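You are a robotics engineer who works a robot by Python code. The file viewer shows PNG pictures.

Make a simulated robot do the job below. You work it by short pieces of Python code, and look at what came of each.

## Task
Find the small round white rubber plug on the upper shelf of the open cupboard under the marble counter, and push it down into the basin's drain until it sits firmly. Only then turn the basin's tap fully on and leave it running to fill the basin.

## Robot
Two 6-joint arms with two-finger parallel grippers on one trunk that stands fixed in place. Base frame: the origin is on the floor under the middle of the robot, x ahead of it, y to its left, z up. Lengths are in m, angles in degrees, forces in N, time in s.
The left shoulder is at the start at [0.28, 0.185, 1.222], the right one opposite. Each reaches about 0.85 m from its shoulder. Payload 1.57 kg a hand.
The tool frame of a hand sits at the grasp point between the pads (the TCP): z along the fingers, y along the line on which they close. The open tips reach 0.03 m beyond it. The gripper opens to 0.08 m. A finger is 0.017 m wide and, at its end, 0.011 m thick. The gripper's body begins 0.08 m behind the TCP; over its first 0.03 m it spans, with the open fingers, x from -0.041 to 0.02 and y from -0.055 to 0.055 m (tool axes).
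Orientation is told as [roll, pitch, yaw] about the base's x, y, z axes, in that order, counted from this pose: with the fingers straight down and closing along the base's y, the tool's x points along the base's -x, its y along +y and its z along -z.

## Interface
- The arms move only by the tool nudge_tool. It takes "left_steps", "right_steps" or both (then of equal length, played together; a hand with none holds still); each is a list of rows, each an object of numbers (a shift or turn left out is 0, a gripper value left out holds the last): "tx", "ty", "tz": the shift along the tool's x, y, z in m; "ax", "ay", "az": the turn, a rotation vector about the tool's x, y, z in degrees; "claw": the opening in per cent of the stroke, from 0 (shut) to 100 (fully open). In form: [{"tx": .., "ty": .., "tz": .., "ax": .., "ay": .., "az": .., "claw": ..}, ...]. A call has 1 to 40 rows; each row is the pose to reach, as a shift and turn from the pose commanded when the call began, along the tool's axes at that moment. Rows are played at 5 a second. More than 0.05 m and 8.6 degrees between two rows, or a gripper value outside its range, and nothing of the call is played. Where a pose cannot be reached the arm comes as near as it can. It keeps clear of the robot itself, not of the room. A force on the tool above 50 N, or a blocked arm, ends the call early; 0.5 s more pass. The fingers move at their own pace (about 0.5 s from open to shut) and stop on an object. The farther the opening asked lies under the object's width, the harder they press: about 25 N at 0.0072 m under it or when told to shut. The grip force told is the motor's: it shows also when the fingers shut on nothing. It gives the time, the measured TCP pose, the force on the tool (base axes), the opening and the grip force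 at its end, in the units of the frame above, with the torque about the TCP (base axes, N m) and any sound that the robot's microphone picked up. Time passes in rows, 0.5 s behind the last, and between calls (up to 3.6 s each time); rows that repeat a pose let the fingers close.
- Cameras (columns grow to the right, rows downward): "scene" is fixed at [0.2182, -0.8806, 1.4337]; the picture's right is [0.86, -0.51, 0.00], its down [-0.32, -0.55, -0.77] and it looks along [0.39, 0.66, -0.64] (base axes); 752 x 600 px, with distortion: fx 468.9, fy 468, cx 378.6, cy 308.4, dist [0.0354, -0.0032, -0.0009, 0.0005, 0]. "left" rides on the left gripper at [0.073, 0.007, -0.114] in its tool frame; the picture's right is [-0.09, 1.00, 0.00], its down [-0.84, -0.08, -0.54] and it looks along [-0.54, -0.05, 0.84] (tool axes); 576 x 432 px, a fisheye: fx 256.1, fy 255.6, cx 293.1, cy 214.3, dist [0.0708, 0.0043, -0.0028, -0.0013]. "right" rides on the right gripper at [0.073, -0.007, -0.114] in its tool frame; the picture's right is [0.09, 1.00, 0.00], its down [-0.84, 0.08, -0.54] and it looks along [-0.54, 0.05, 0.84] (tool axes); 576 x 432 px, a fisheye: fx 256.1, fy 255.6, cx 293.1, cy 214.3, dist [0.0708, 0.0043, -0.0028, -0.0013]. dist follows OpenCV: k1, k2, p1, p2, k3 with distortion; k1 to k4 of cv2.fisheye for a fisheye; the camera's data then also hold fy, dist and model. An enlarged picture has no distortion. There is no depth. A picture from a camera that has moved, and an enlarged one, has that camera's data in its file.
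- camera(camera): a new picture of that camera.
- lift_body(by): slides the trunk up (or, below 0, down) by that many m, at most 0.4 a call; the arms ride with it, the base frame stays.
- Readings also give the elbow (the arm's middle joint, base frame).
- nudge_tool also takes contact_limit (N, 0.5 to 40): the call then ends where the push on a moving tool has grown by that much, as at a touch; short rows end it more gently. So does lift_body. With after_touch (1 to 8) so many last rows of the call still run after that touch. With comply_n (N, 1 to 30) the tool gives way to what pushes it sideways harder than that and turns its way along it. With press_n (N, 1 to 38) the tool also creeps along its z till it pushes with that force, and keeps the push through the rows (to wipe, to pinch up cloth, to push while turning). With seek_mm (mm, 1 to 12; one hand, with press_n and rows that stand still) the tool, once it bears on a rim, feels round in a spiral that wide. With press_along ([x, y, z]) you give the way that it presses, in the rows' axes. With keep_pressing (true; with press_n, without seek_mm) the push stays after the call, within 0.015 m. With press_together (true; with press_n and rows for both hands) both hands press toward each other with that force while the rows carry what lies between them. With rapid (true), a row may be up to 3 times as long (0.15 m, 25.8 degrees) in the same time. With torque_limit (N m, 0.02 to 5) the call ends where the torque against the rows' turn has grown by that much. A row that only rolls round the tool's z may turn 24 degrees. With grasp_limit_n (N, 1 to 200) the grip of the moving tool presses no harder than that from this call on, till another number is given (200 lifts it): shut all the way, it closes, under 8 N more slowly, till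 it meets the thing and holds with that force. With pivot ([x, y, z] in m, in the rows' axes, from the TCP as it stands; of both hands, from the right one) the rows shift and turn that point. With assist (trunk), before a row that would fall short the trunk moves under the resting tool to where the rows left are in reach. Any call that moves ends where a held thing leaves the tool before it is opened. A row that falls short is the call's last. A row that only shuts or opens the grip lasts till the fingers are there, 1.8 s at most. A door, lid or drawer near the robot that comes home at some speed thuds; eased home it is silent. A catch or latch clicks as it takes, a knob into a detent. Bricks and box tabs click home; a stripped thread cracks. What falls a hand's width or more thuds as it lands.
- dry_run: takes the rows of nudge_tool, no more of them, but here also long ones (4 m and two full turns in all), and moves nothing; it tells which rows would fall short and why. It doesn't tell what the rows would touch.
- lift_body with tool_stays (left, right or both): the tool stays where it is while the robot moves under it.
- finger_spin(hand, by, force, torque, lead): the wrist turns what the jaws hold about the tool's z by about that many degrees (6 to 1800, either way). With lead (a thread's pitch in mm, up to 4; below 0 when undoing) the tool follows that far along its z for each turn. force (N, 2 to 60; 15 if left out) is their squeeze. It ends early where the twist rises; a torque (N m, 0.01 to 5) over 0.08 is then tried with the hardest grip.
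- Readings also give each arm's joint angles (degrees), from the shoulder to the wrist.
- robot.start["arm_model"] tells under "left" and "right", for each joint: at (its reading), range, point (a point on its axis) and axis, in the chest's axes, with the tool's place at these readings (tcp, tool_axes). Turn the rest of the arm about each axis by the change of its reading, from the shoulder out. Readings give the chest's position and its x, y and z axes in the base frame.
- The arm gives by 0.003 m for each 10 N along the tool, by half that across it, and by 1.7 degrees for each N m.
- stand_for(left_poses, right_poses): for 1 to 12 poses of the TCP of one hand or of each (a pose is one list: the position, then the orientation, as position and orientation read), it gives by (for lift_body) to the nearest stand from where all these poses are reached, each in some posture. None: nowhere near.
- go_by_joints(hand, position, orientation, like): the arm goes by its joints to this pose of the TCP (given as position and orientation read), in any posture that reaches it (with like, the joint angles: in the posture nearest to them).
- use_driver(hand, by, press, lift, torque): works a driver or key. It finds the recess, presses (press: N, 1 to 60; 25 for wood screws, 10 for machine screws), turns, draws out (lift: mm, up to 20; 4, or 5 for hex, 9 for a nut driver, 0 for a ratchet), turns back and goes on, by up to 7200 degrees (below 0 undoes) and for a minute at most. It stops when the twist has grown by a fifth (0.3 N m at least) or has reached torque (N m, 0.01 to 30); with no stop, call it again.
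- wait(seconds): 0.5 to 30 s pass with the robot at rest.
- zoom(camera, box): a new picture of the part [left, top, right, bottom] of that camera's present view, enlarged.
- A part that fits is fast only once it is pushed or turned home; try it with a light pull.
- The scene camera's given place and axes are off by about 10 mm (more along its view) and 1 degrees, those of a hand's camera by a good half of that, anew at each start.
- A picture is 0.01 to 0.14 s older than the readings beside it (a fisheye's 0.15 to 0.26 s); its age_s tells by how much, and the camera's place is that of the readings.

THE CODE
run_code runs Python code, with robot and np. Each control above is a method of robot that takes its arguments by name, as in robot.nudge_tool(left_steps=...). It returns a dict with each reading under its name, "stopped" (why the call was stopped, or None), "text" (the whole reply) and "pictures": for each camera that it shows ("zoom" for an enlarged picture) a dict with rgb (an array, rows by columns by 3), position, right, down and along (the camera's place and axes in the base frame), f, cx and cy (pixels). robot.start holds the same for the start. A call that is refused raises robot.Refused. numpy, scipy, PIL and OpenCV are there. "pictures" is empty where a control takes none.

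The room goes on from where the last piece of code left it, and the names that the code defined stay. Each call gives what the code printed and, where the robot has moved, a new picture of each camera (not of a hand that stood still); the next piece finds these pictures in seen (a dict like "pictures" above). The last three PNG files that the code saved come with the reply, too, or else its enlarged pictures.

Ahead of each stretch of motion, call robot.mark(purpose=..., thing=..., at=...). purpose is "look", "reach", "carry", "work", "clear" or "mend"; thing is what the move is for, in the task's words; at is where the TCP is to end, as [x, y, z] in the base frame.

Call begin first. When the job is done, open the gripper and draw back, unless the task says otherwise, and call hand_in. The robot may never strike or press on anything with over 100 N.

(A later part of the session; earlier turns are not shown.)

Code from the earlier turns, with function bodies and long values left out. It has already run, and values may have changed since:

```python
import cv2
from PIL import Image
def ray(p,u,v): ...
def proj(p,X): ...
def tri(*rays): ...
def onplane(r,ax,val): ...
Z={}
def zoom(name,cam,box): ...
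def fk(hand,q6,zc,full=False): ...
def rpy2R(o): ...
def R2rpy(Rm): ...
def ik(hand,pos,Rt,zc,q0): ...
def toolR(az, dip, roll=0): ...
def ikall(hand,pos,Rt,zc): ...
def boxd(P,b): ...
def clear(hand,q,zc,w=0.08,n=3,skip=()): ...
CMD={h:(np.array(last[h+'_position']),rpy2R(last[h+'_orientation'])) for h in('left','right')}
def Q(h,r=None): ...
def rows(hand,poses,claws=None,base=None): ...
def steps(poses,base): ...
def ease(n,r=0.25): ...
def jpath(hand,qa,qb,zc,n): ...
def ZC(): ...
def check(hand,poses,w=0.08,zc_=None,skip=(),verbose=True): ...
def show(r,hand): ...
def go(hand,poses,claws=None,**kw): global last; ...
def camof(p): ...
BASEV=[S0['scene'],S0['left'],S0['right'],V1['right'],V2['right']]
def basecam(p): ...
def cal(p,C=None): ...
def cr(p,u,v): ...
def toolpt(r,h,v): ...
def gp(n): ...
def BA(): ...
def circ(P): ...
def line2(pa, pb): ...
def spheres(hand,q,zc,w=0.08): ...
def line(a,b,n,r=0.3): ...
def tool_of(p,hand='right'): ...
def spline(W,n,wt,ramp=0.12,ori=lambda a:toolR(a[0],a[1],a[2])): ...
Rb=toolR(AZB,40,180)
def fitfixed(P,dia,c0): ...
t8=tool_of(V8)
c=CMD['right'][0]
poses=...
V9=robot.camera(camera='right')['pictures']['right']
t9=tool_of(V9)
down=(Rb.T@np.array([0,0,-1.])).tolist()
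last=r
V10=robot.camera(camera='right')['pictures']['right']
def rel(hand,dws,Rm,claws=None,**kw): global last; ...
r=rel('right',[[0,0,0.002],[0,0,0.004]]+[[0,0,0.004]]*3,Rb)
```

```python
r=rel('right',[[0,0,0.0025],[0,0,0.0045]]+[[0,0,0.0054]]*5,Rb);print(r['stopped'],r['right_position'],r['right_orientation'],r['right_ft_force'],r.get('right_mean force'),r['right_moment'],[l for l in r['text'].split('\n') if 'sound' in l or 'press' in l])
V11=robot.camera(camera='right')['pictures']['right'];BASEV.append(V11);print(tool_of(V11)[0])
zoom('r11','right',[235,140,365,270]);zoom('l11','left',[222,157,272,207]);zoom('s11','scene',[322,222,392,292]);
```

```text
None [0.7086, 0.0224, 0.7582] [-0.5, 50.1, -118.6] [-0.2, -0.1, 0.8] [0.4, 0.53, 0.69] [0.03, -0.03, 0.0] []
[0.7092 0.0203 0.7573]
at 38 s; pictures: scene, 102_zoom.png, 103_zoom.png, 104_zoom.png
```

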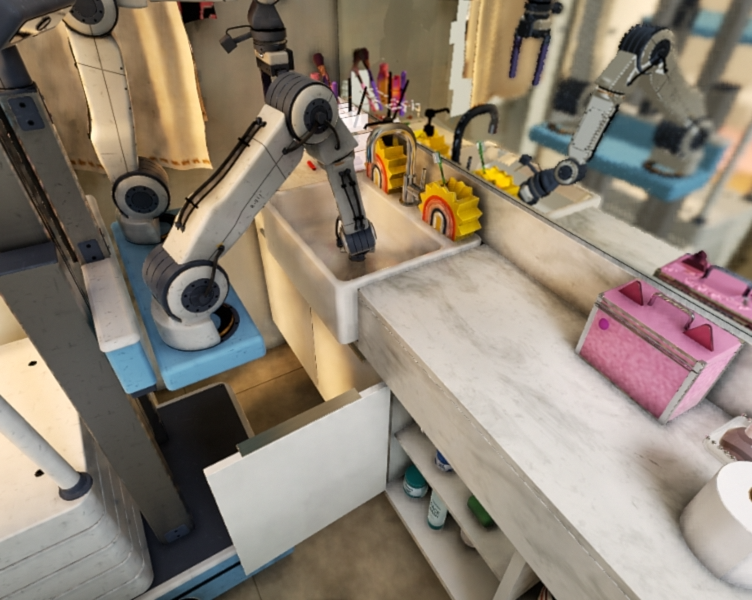

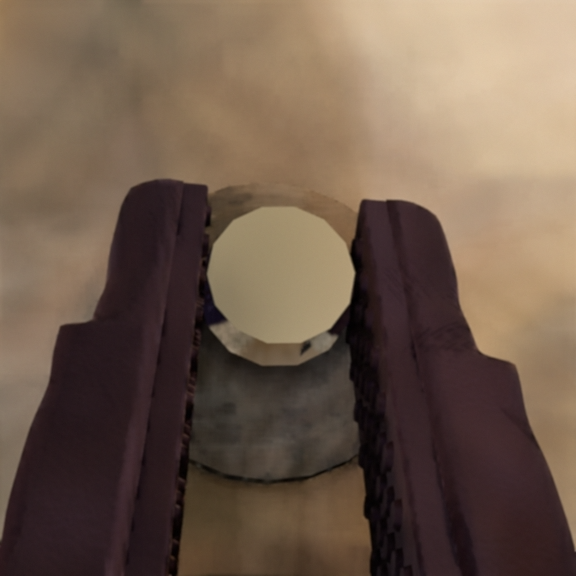

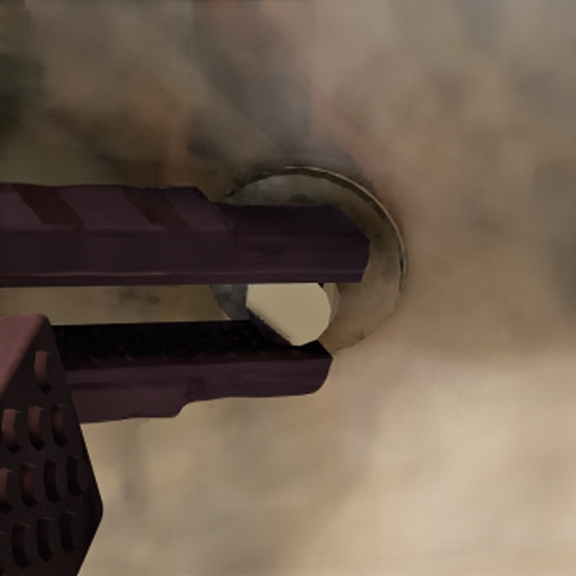

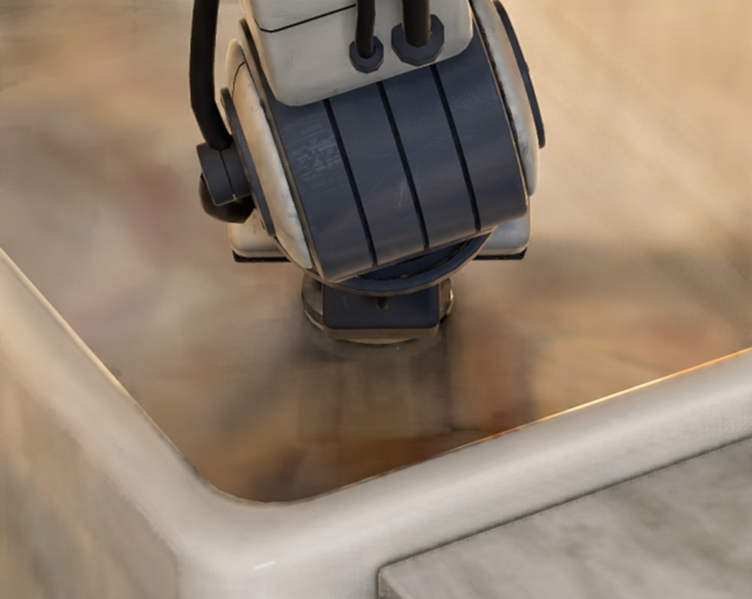

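```python
r=rel('right',[[0,0,0.0008]]+[[0,0,0.0015]]*5,Rb);print(r['stopped'],r['right_position'],r['right_orientation'],r['right_ft_force'],r.get('right_mean force'),r['right_moment'],[l for l in r['text'].split('\n') if 'sound' in l or 'press' in l])
V12=robot.camera(camera='right')['pictures']['right'];BASEV.append(V12);print(tool_of(V12)[0])
zoom('r12','right',[235,140,365,270]);zoom('l12','left',[222,157,272,207]);zoom('s12','scene',[322,222,392,292]);
def strip(names,box,sc_,fn,gam=0.7):
    ims=[cv2.resize(Z[n]['rgb'][box[1]:box[3],box[0]:box[2]],None,fx=sc_,fy=sc_,interpolation=cv2.INTER_CUBIC) for n in names]
    ims=[(255*(i/255.)**gam).astype(np.uint8) for i in ims]
    im=np.vstack([np.hstack(ims[:2]),np.hstack(ims[2:4])]) if len(ims)==4 else np.hstack(ims)
    Image.fromarray(im).save(fn)
strip(['s9','s10','s11','s12'],(285,245,470,365),3,'a.png');strip(['l9','l10','l11','l12'],(190,150,425,375),2,'b.png');strip(['r9','r10','r11','r12'],(160,160,400,510),1.5,'c.png')
```

```text
None [0.7093, 0.0228, 0.7592] [-0.6, 50.0, -118.6] [0.1, 1.3, 0.7] [-0.05, 0.02, -0.35] [-0.01, -0.03, -0.03] []
[0.7086 0.0221 0.7584]
at 39 s; pictures: scene, a.png, b.png, c.png
```

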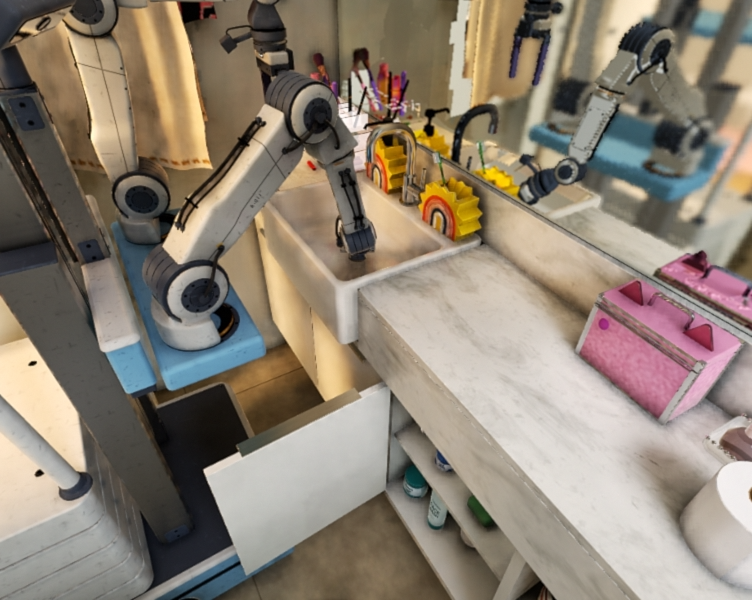

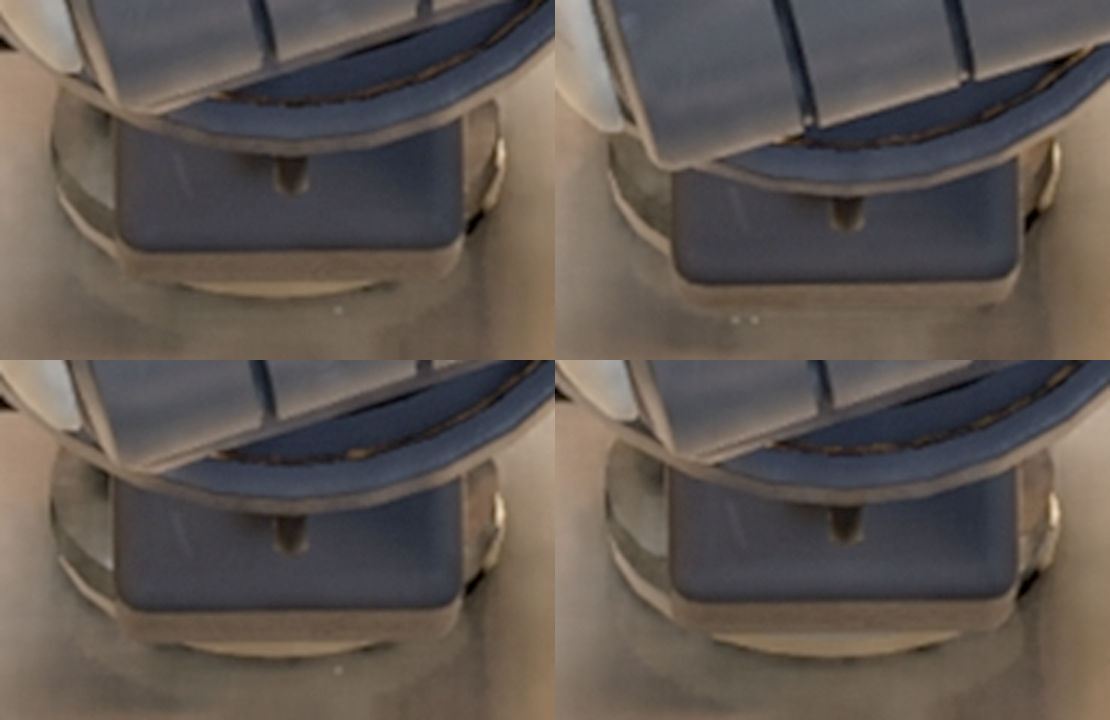

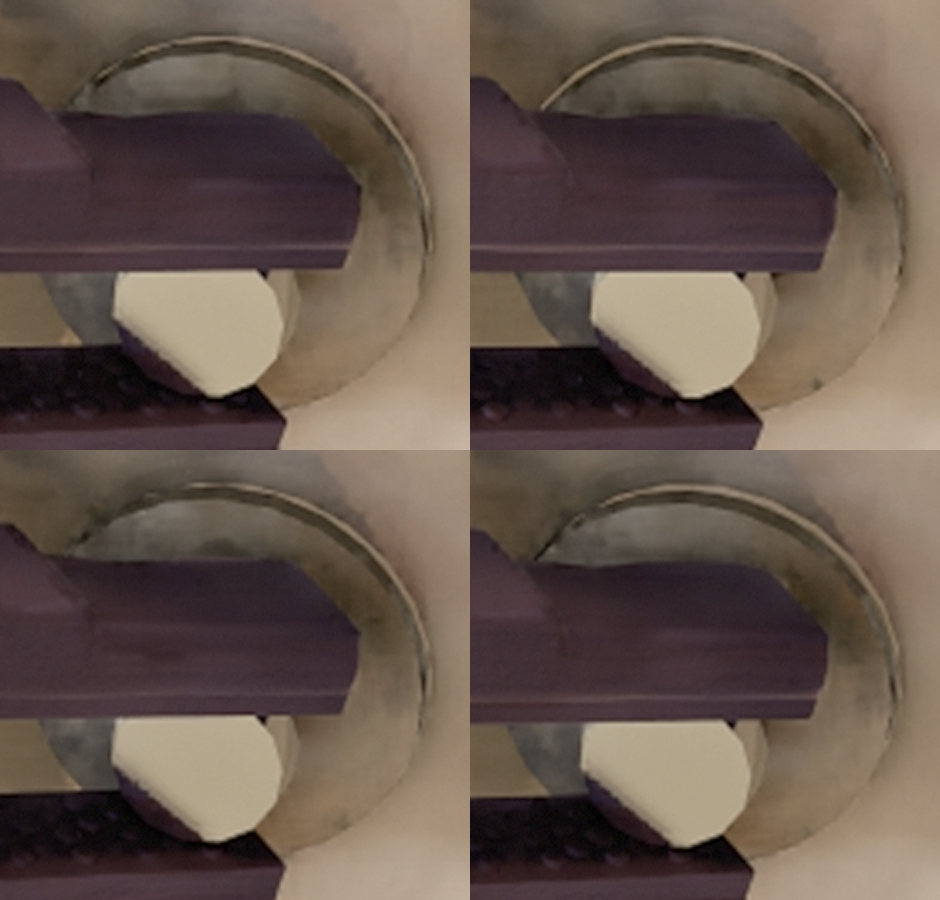

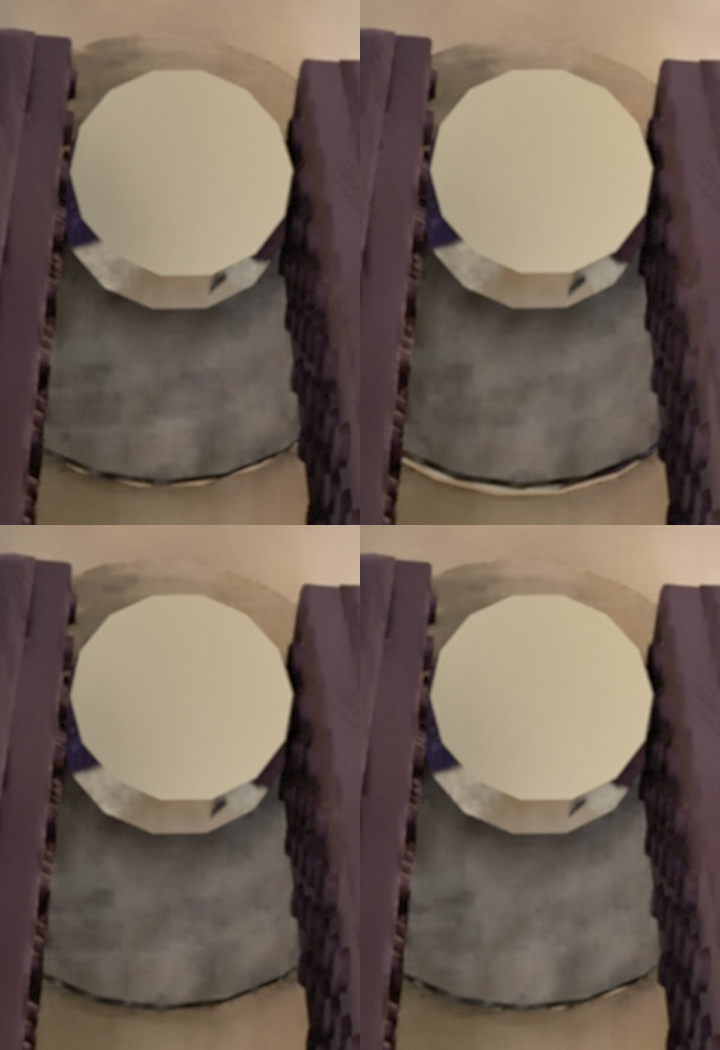

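```python
def crop(n,box,s,gam=0.7):
    im=cv2.resize(Z[n]['rgb'][box[1]:box[3],box[0]:box[2]],None,fx=s,fy=s,interpolation=cv2.INTER_CUBIC).astype(float)
    lo,hi=np.percentile(im,[0.5,99.5]);return (255*np.clip((im-lo)/(hi-lo),0,1)**gam).astype(np.uint8)
Image.fromarray(np.vstack([np.hstack([crop(n,(292,255,337,345),5) for n in('s9','s10','s11','s12')]+[crop('s7',(292,372,337,462),5)]),np.hstack([crop(n,(420,255,465,345),5) for n in('s9','s10','s11','s12')]+[crop('s7',(420,372,465,462),5)])])).save('a.png')
Image.fromarray(crop('sd',(260,220,505,375),4)).save('b.png')
Image.fromarray(np.vstack([crop('r3',(90,200,430,460),2.5),cv2.resize(crop('s7',(293,235,463,335),5),(850,500))])).save('c.png')
```

```text
at 39 s; pictures: a.png, b.png, c.png
```

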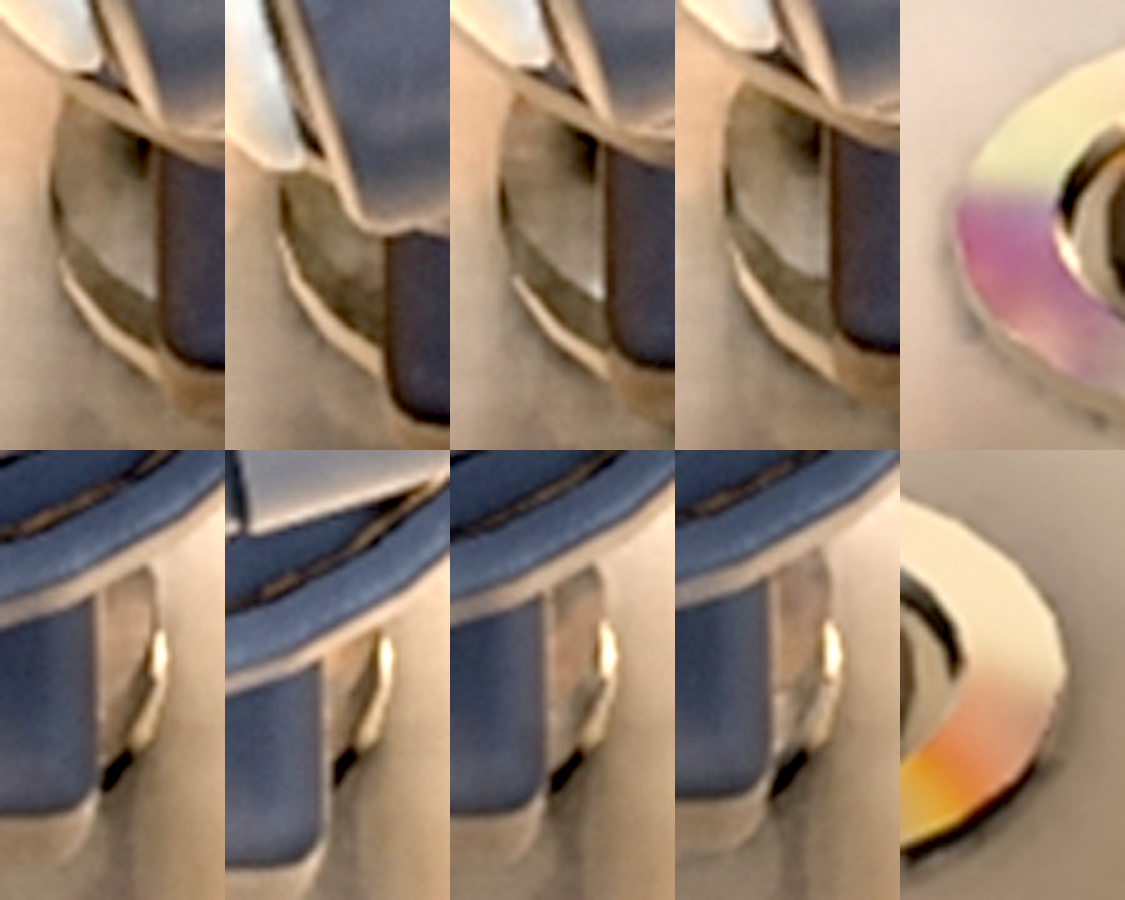

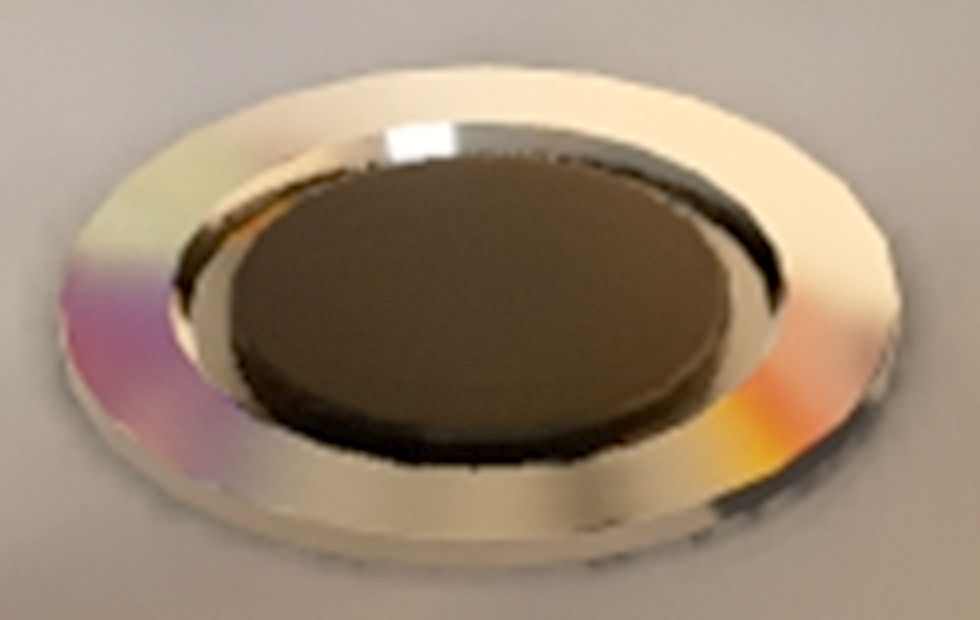

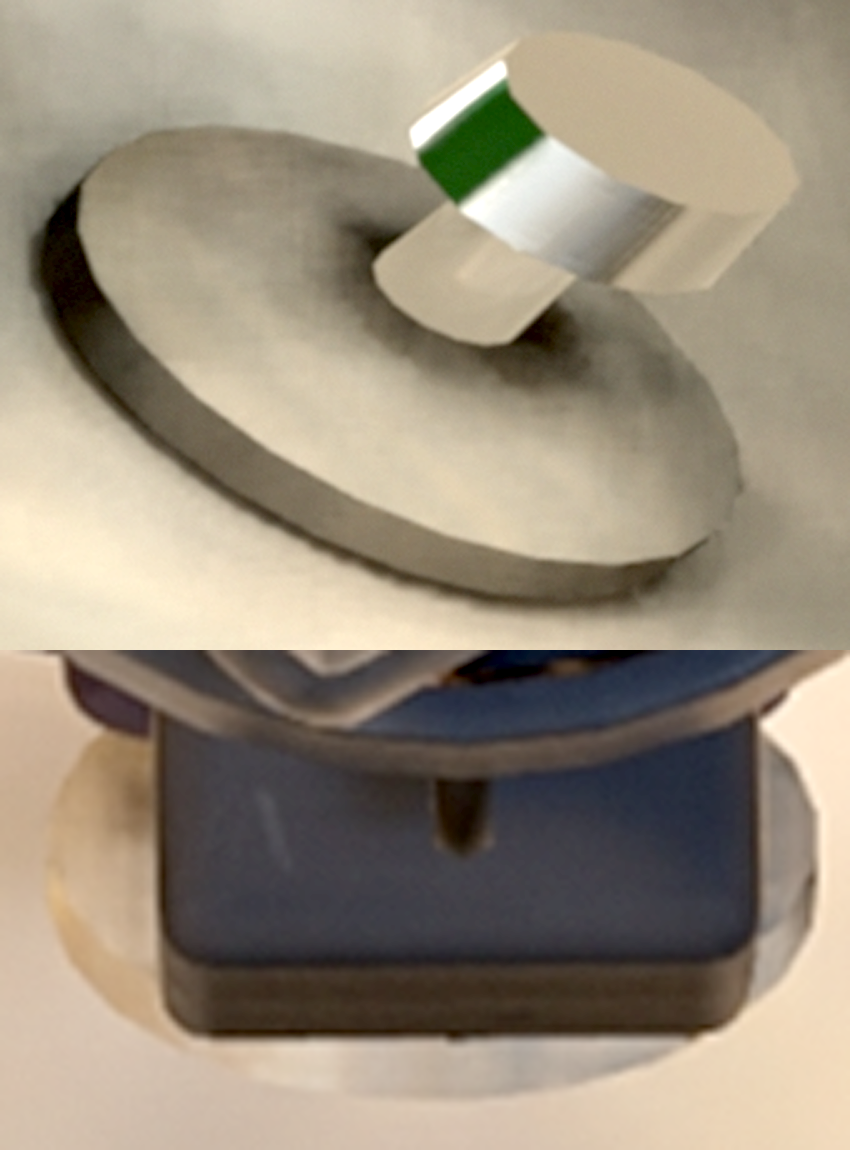

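```python
def rep(r,h='right'): print(r['stopped'],r[h+'_position'],r[h+'_orientation'],r[h+'_ft_force'],r.get(h+'_mean force'),r[h+'_moment'],r[h+'_gripper_width'],[l for l in r['text'].split('\n') if not l.startswith(('left_','right_p','right_o','right_f','right_m','right_g','right_j','right_e','right j','left j','t:','trunk','chest'))])
r=rel('right',[[0,0,0.001]]+[[0,0,0.002]]*6,Rb);rep(r)
zoom('l13','left',[222,157,272,207]);zoom('s13','scene',[322,222,392,292]);
strip(['s10','s11','s12','s13'],(285,245,470,365),3,'a.png')
```

```text
None [0.7088, 0.0227, 0.761] [-0.6, 50.0, -118.6] [-0.3, 0.8, -0.6] [0.18, 0.02, -0.27] [0.0, -0.01, 0.04] 0.0195 []
at 40 s; pictures: scene, a.png
```

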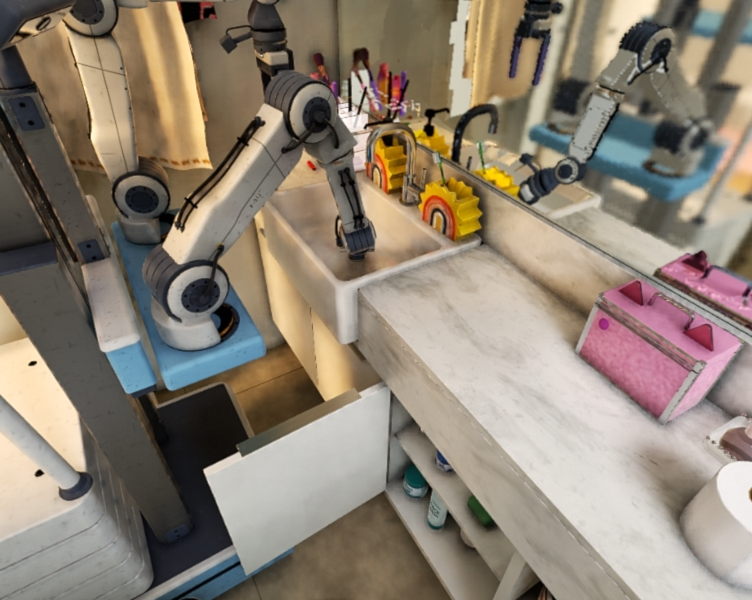

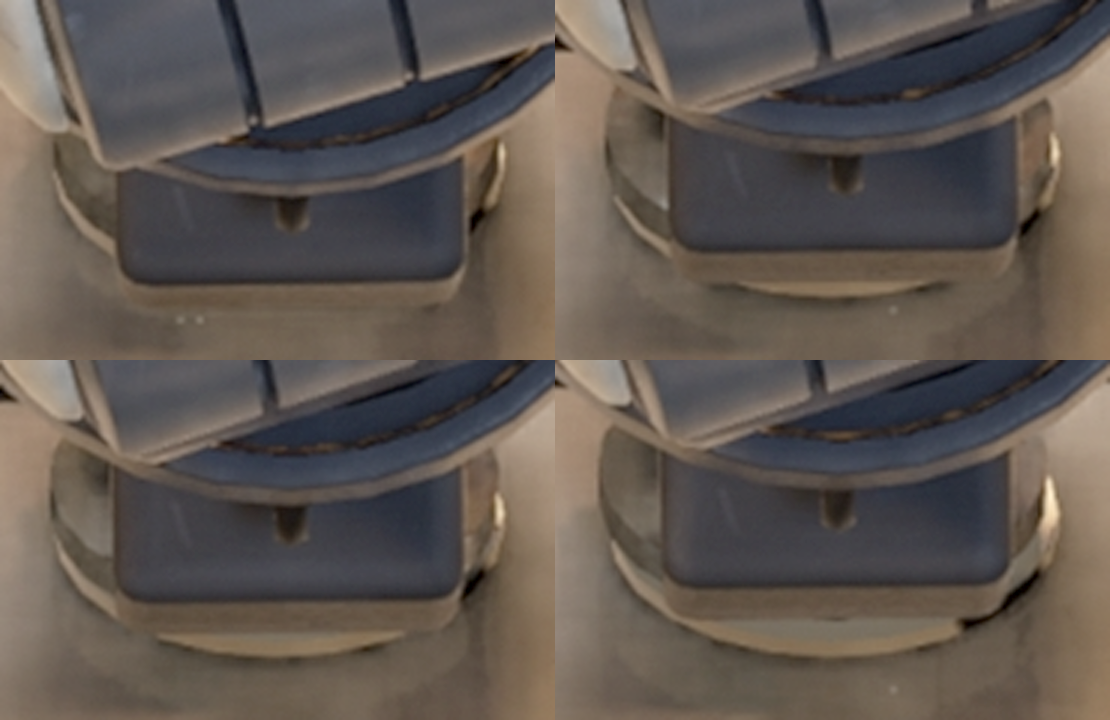

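```python
robot.mark(purpose='work',thing='small round white rubber plug',at=[0.7095,0.021,0.7565])
cx=np.array([0.0003,-0.0005,0])
r=rel('right',[cx*f+[0,0,z] for f,z in [(0.2,0.004),(0.5,0.010),(0.8,0.013),(1,0.011),(1,0.005),(1,0.0),(1,-0.003)]],Rb);rep(r)
r=robot.nudge_tool(right_steps=[{'tz':0.0}]*16,press_n=36,press_along=down,keep_pressing=True);last=r;rep(r)
V14=robot.camera(camera='right')['pictures']['right'];BASEV.append(V14);print(tool_of(V14)[0])
zoom('r14','right',[235,140,365,270]);zoom('l14','left',[222,157,272,207]);zoom('s14','scene',[322,222,392,292]);
```

```text
None [0.7091, 0.0229, 0.7579] [-0.6, 50.1, -118.5] [-0.5, -0.4, 0.9] None [0.02, -0.01, 0.01] 0.0195 []
None [0.7102, 0.0227, 0.756] [0.0, 52.2, -117.7] [-6.3, -0.6, 35.6] [-6.09, -1.63, 30.91] [0.49, -0.09, 0.07] 0.0195 ['right_still pressing with: 36']
[0.7101 0.0218 0.7543]
at 46 s; pictures: scene, right, 119_zoom.png, 120_zoom.png, 121_zoom.png
```

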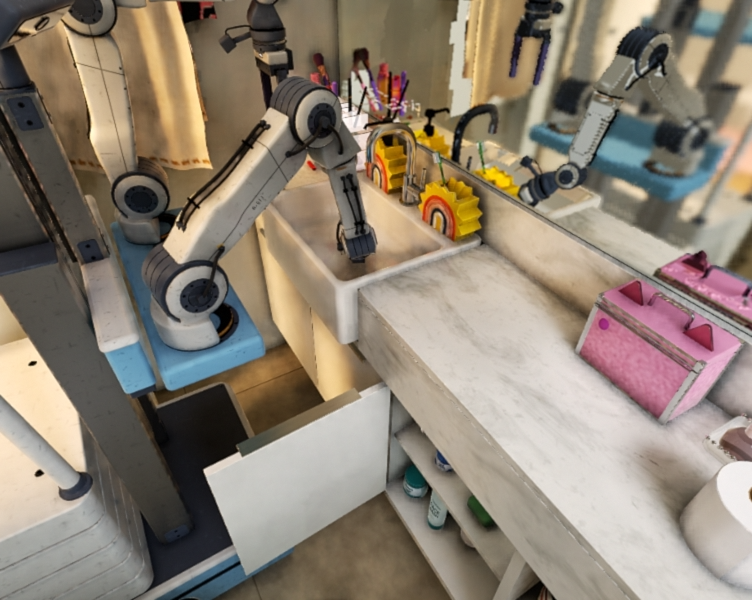

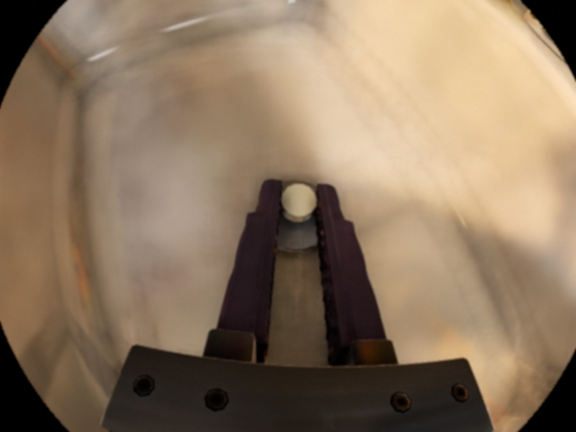

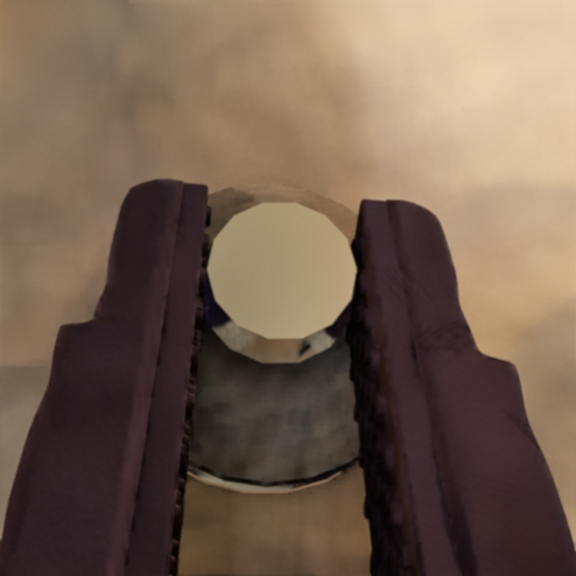

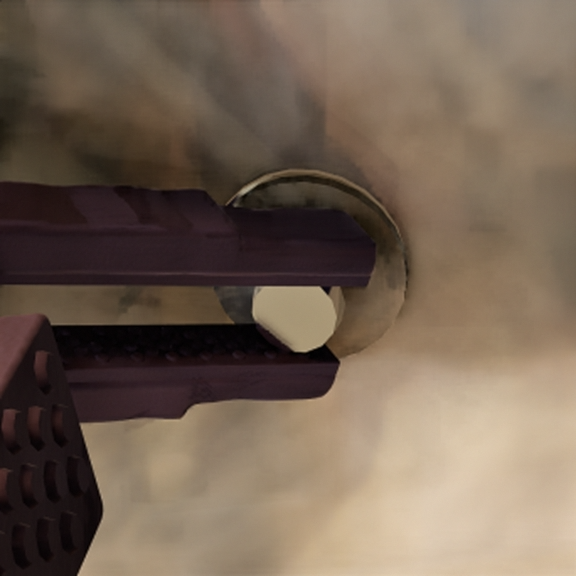

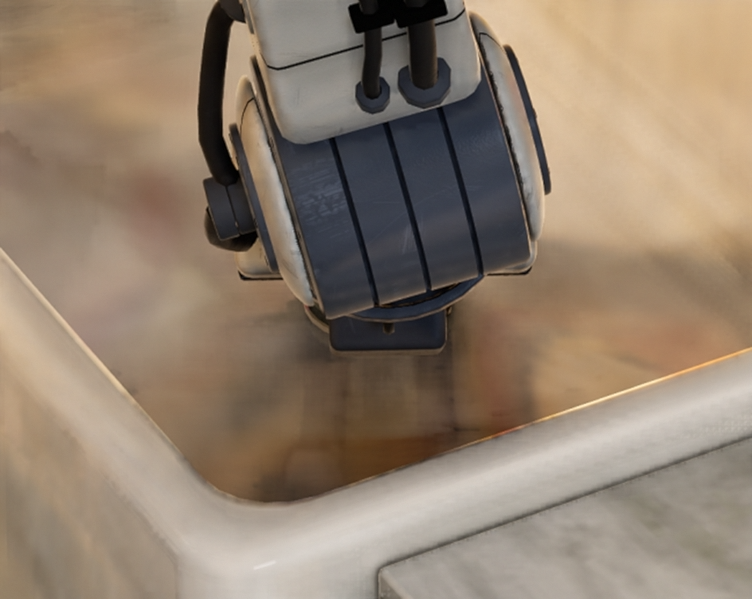

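```python
r=rel('right',[[0,0,0.004],[0,0,0.008],[0,0,0.0115]]+[[0,0,0.013]]*4,Rb);rep(r)
```

```text
None [0.7113, 0.0229, 0.7562] [-0.1, 50.6, -118.2] [0.0, 0.2, 5.3] [0.13, -0.42, 5.89] [0.11, -0.1, 0.01] 0.0195 []
at 47 s; pictures: scene
```

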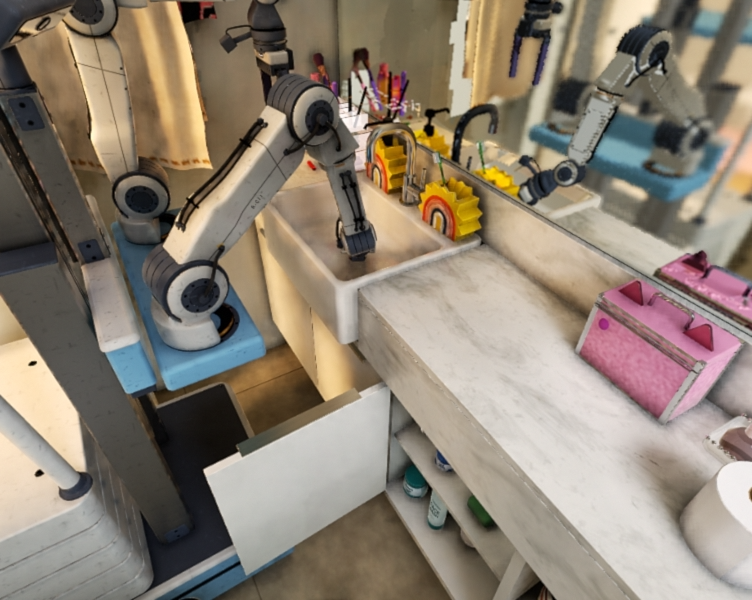

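```python
zoom('l15','left',[222,157,272,207]);zoom('s15','scene',[322,222,392,292]);zoom('r15','right',[235,140,365,270]);
r=rel('right',[[0,0,0.002]]+[[0,0,0.0035]]*6,Rb);rep(r)
zoom('l16','left',[222,157,272,207]);zoom('s16','scene',[322,222,392,292]);zoom('r16','right',[235,140,365,270]);
strip(['s11','s14','s15','s16'],(285,245,470,365),3,'a.png');strip(['l11','l14','l15','l16'],(190,150,425,375),2,'b.png');strip(['r11','r14','r15','r16'],(160,160,400,510),1.5,'c.png')
```

```text
None [0.7106, 0.0234, 0.7572] [-0.3, 50.1, -118.2] [-0.3, 0.1, 0.1] [-0.1, 0.14, -0.28] [0.01, -0.05, -0.01] 0.0195 []
at 49 s; pictures: scene, a.png, b.png, c.png
```

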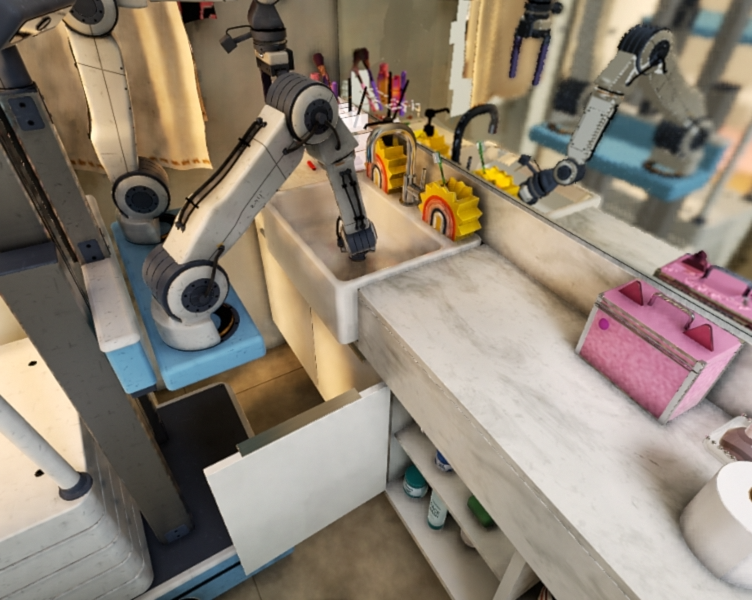

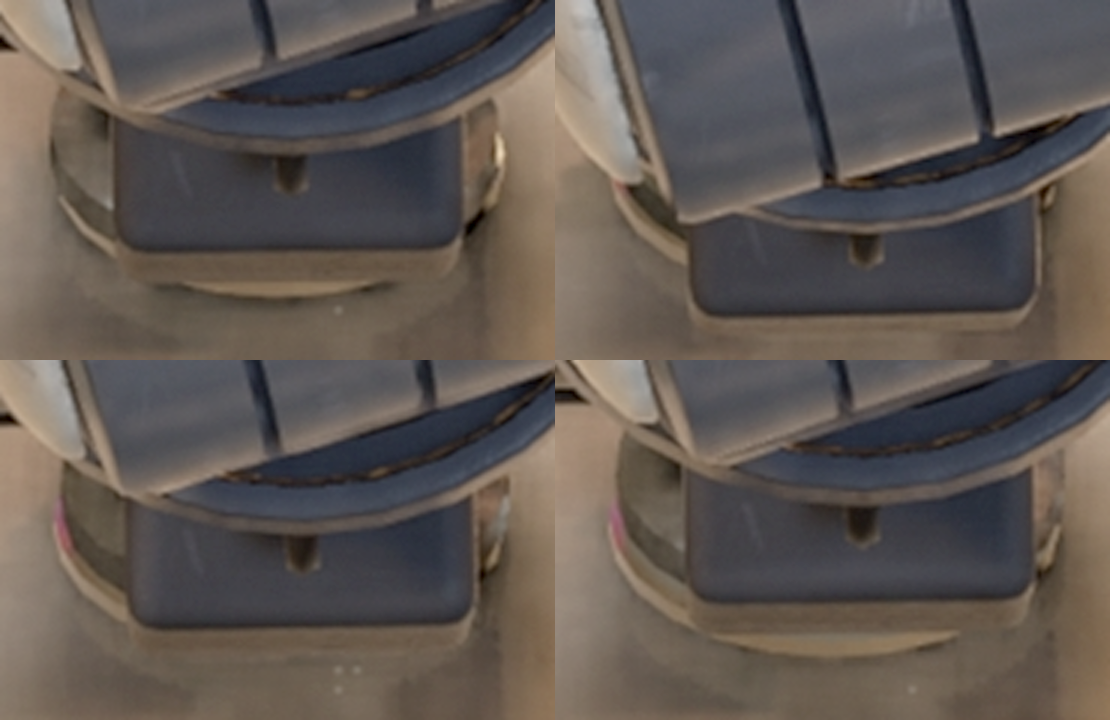

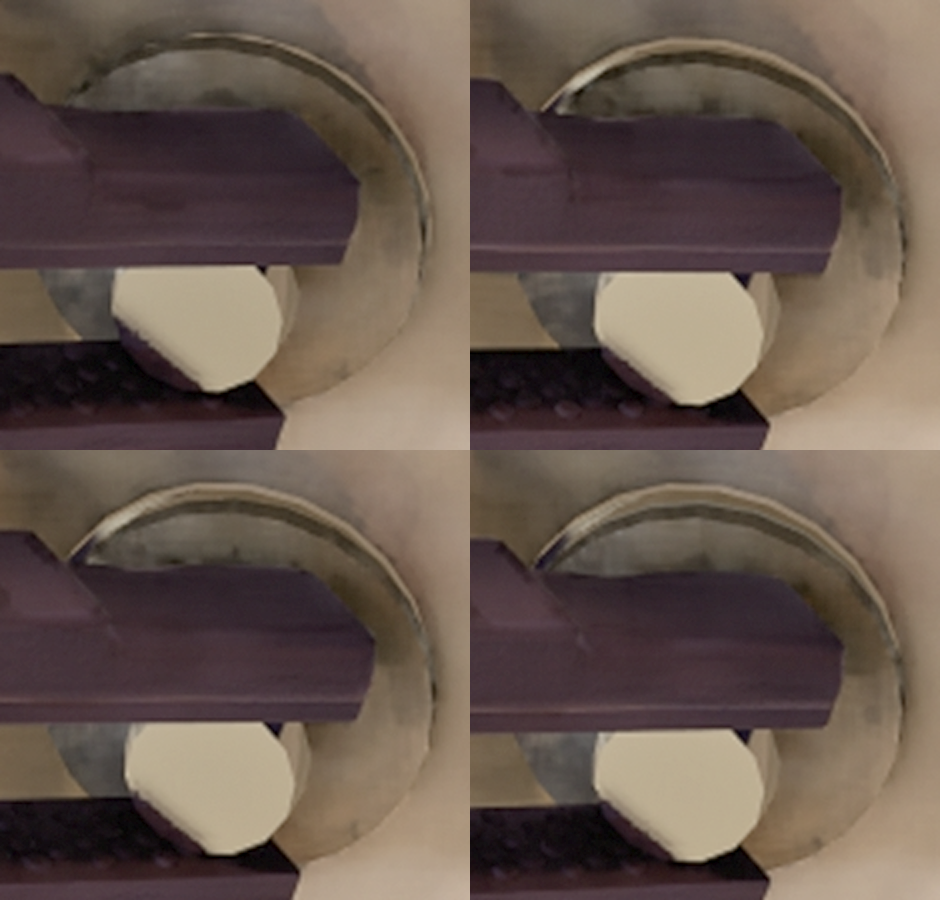

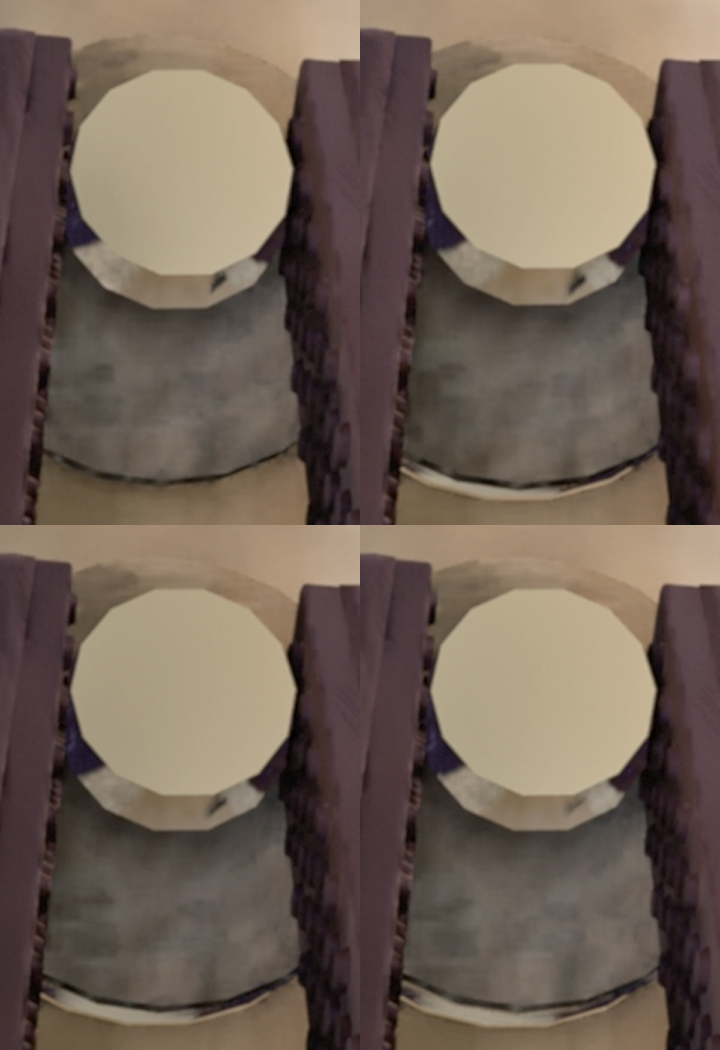

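```python
robot.mark(purpose='work',thing='small round white rubber plug',at=[0.7095,0.0215,0.757])
cx=np.array([-0.001,-0.0009,0])
r=rel('right',[cx*f+[0,0,z] for f,z in [(0.1,0.006),(0.3,0.02),(0.6,0.036),(0.9,0.046),(1,0.048),(1,0.042),(1,0.03),(1,0.018),(1,0.009),(1,0.003),(1,0.0003)]],Rb);rep(r)
zoom('l17','left',[222,157,272,207]);zoom('s17','scene',[322,222,392,292]);zoom('r17','right',[235,140,365,270]);
strip(['s11','s12','s16','s17'],(285,245,470,365),3,'a.png');strip(['l11','l12','l16','l17'],(190,150,425,375),2,'b.png');strip(['r11','r12','r16','r17'],(160,160,400,510),1.5,'c.png')
```

```text
None [0.7078, 0.021, 0.7582] [-0.3, 50.1, -118.2] [0.8, -0.5, 0.5] None [0.0, 0.02, -0.03] 0.0195 []
at 51 s; pictures: scene, a.png, b.png, c.png
```

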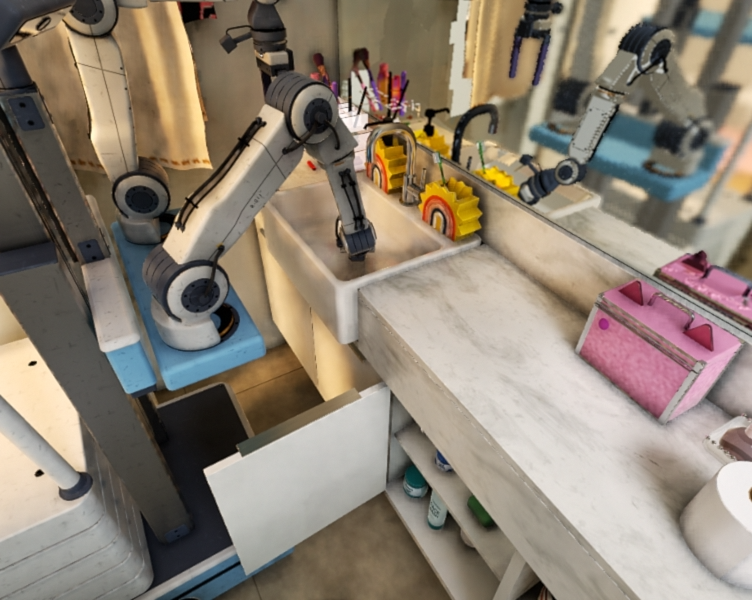

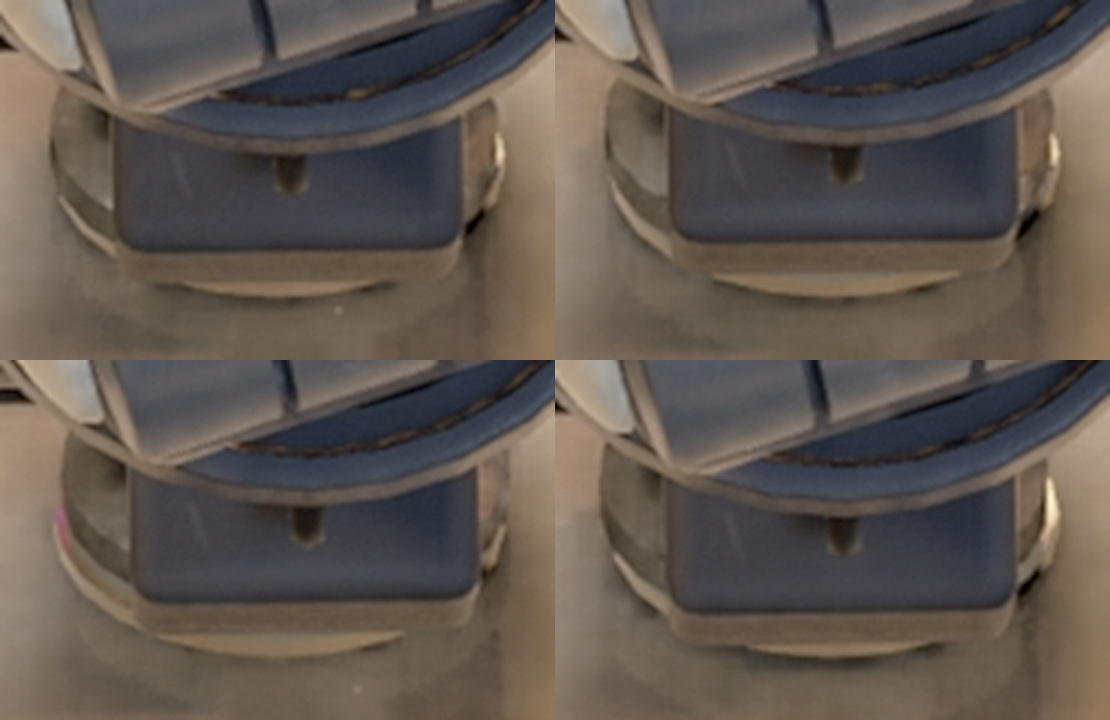

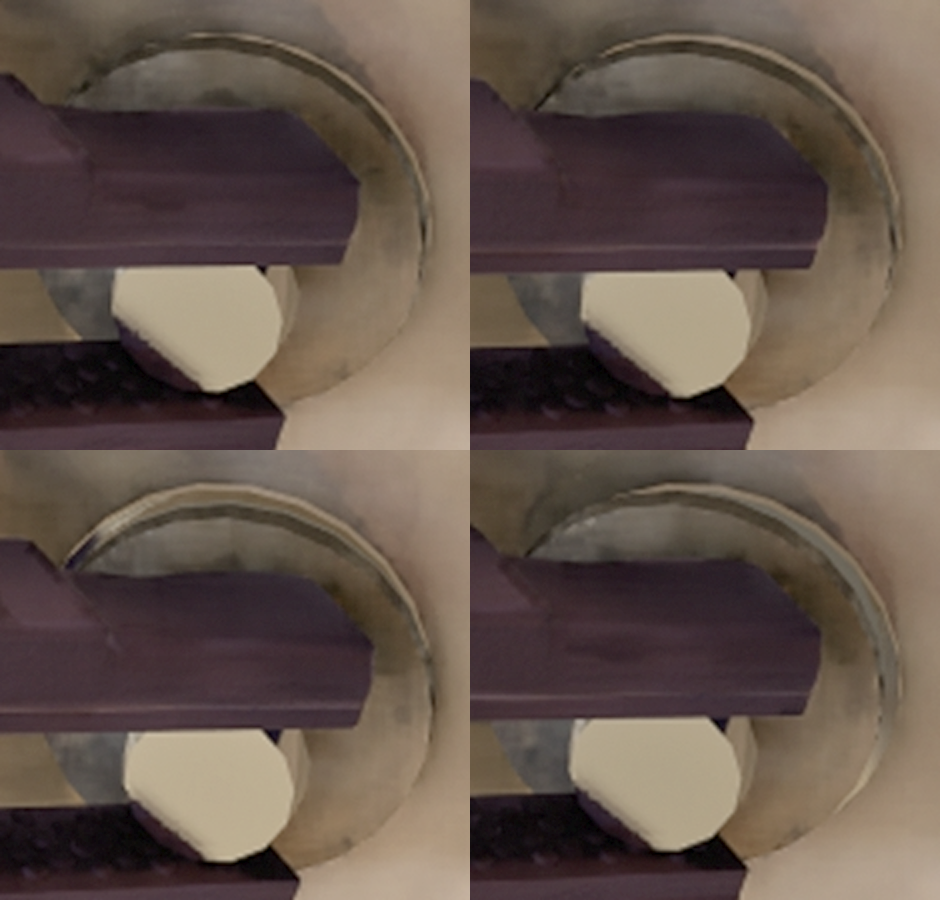

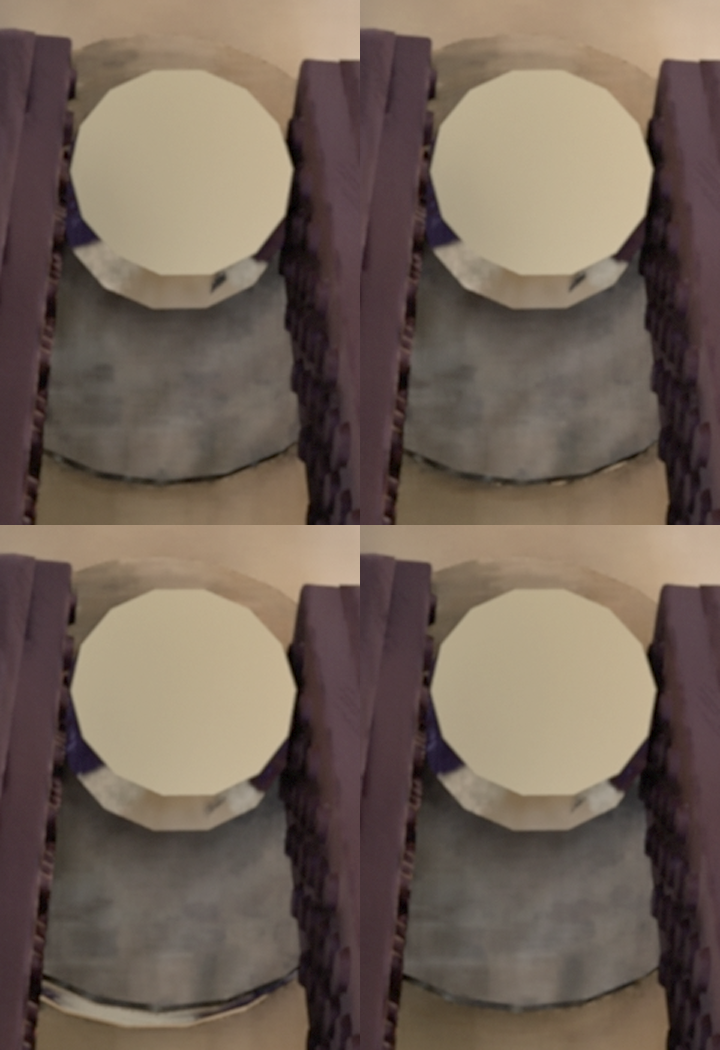

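```python
cx=np.array([0.0008,0.0004,0])
r=rel('right',[cx+[0,0,z] for z in (-0.0005,-0.002,-0.004,-0.006,-0.008,-0.008,-0.008,-0.008,-0.008)],Rb);rep(r)
zoom('l18','left',[222,157,272,207]);zoom('s18','scene',[322,222,392,292]);zoom('r18','right',[235,140,365,270]);
F=r['right_ft_force'][2];upz=max(0,(F-1.5)/2400)
r=rel('right',[[0,0,upz*0.5]]+[[0,0,upz]]*6,Rb);rep(r)
zoom('l19','left',[222,157,272,207]);zoom('s19','scene',[322,222,392,292]);zoom('r19','right',[235,140,365,270]);
strip(['s11','s17','s18','s19'],(285,245,470,365),3,'a.png');strip(['l11','l17','l18','l19'],(190,150,425,375),2,'b.png');strip(['r11','r17','r18','r19'],(160,160,400,510),1.5,'c.png')
```

```text
None [0.7108, 0.021, 0.7561] [-0.1, 51.0, -117.9] [-2.5, -2.0, 15.8] [-3.24, -1.82, 15.51] [0.15, -0.07, 0.01] 0.0195 []
None [0.7105, 0.0214, 0.7565] [-0.3, 50.3, -118.2] [0.3, 0.2, 2.3] [-0.84, 0.02, 2.94] [0.04, -0.07, 0.04] 0.0195 []
at 54 s; pictures: scene, a.png, b.png, c.png
```

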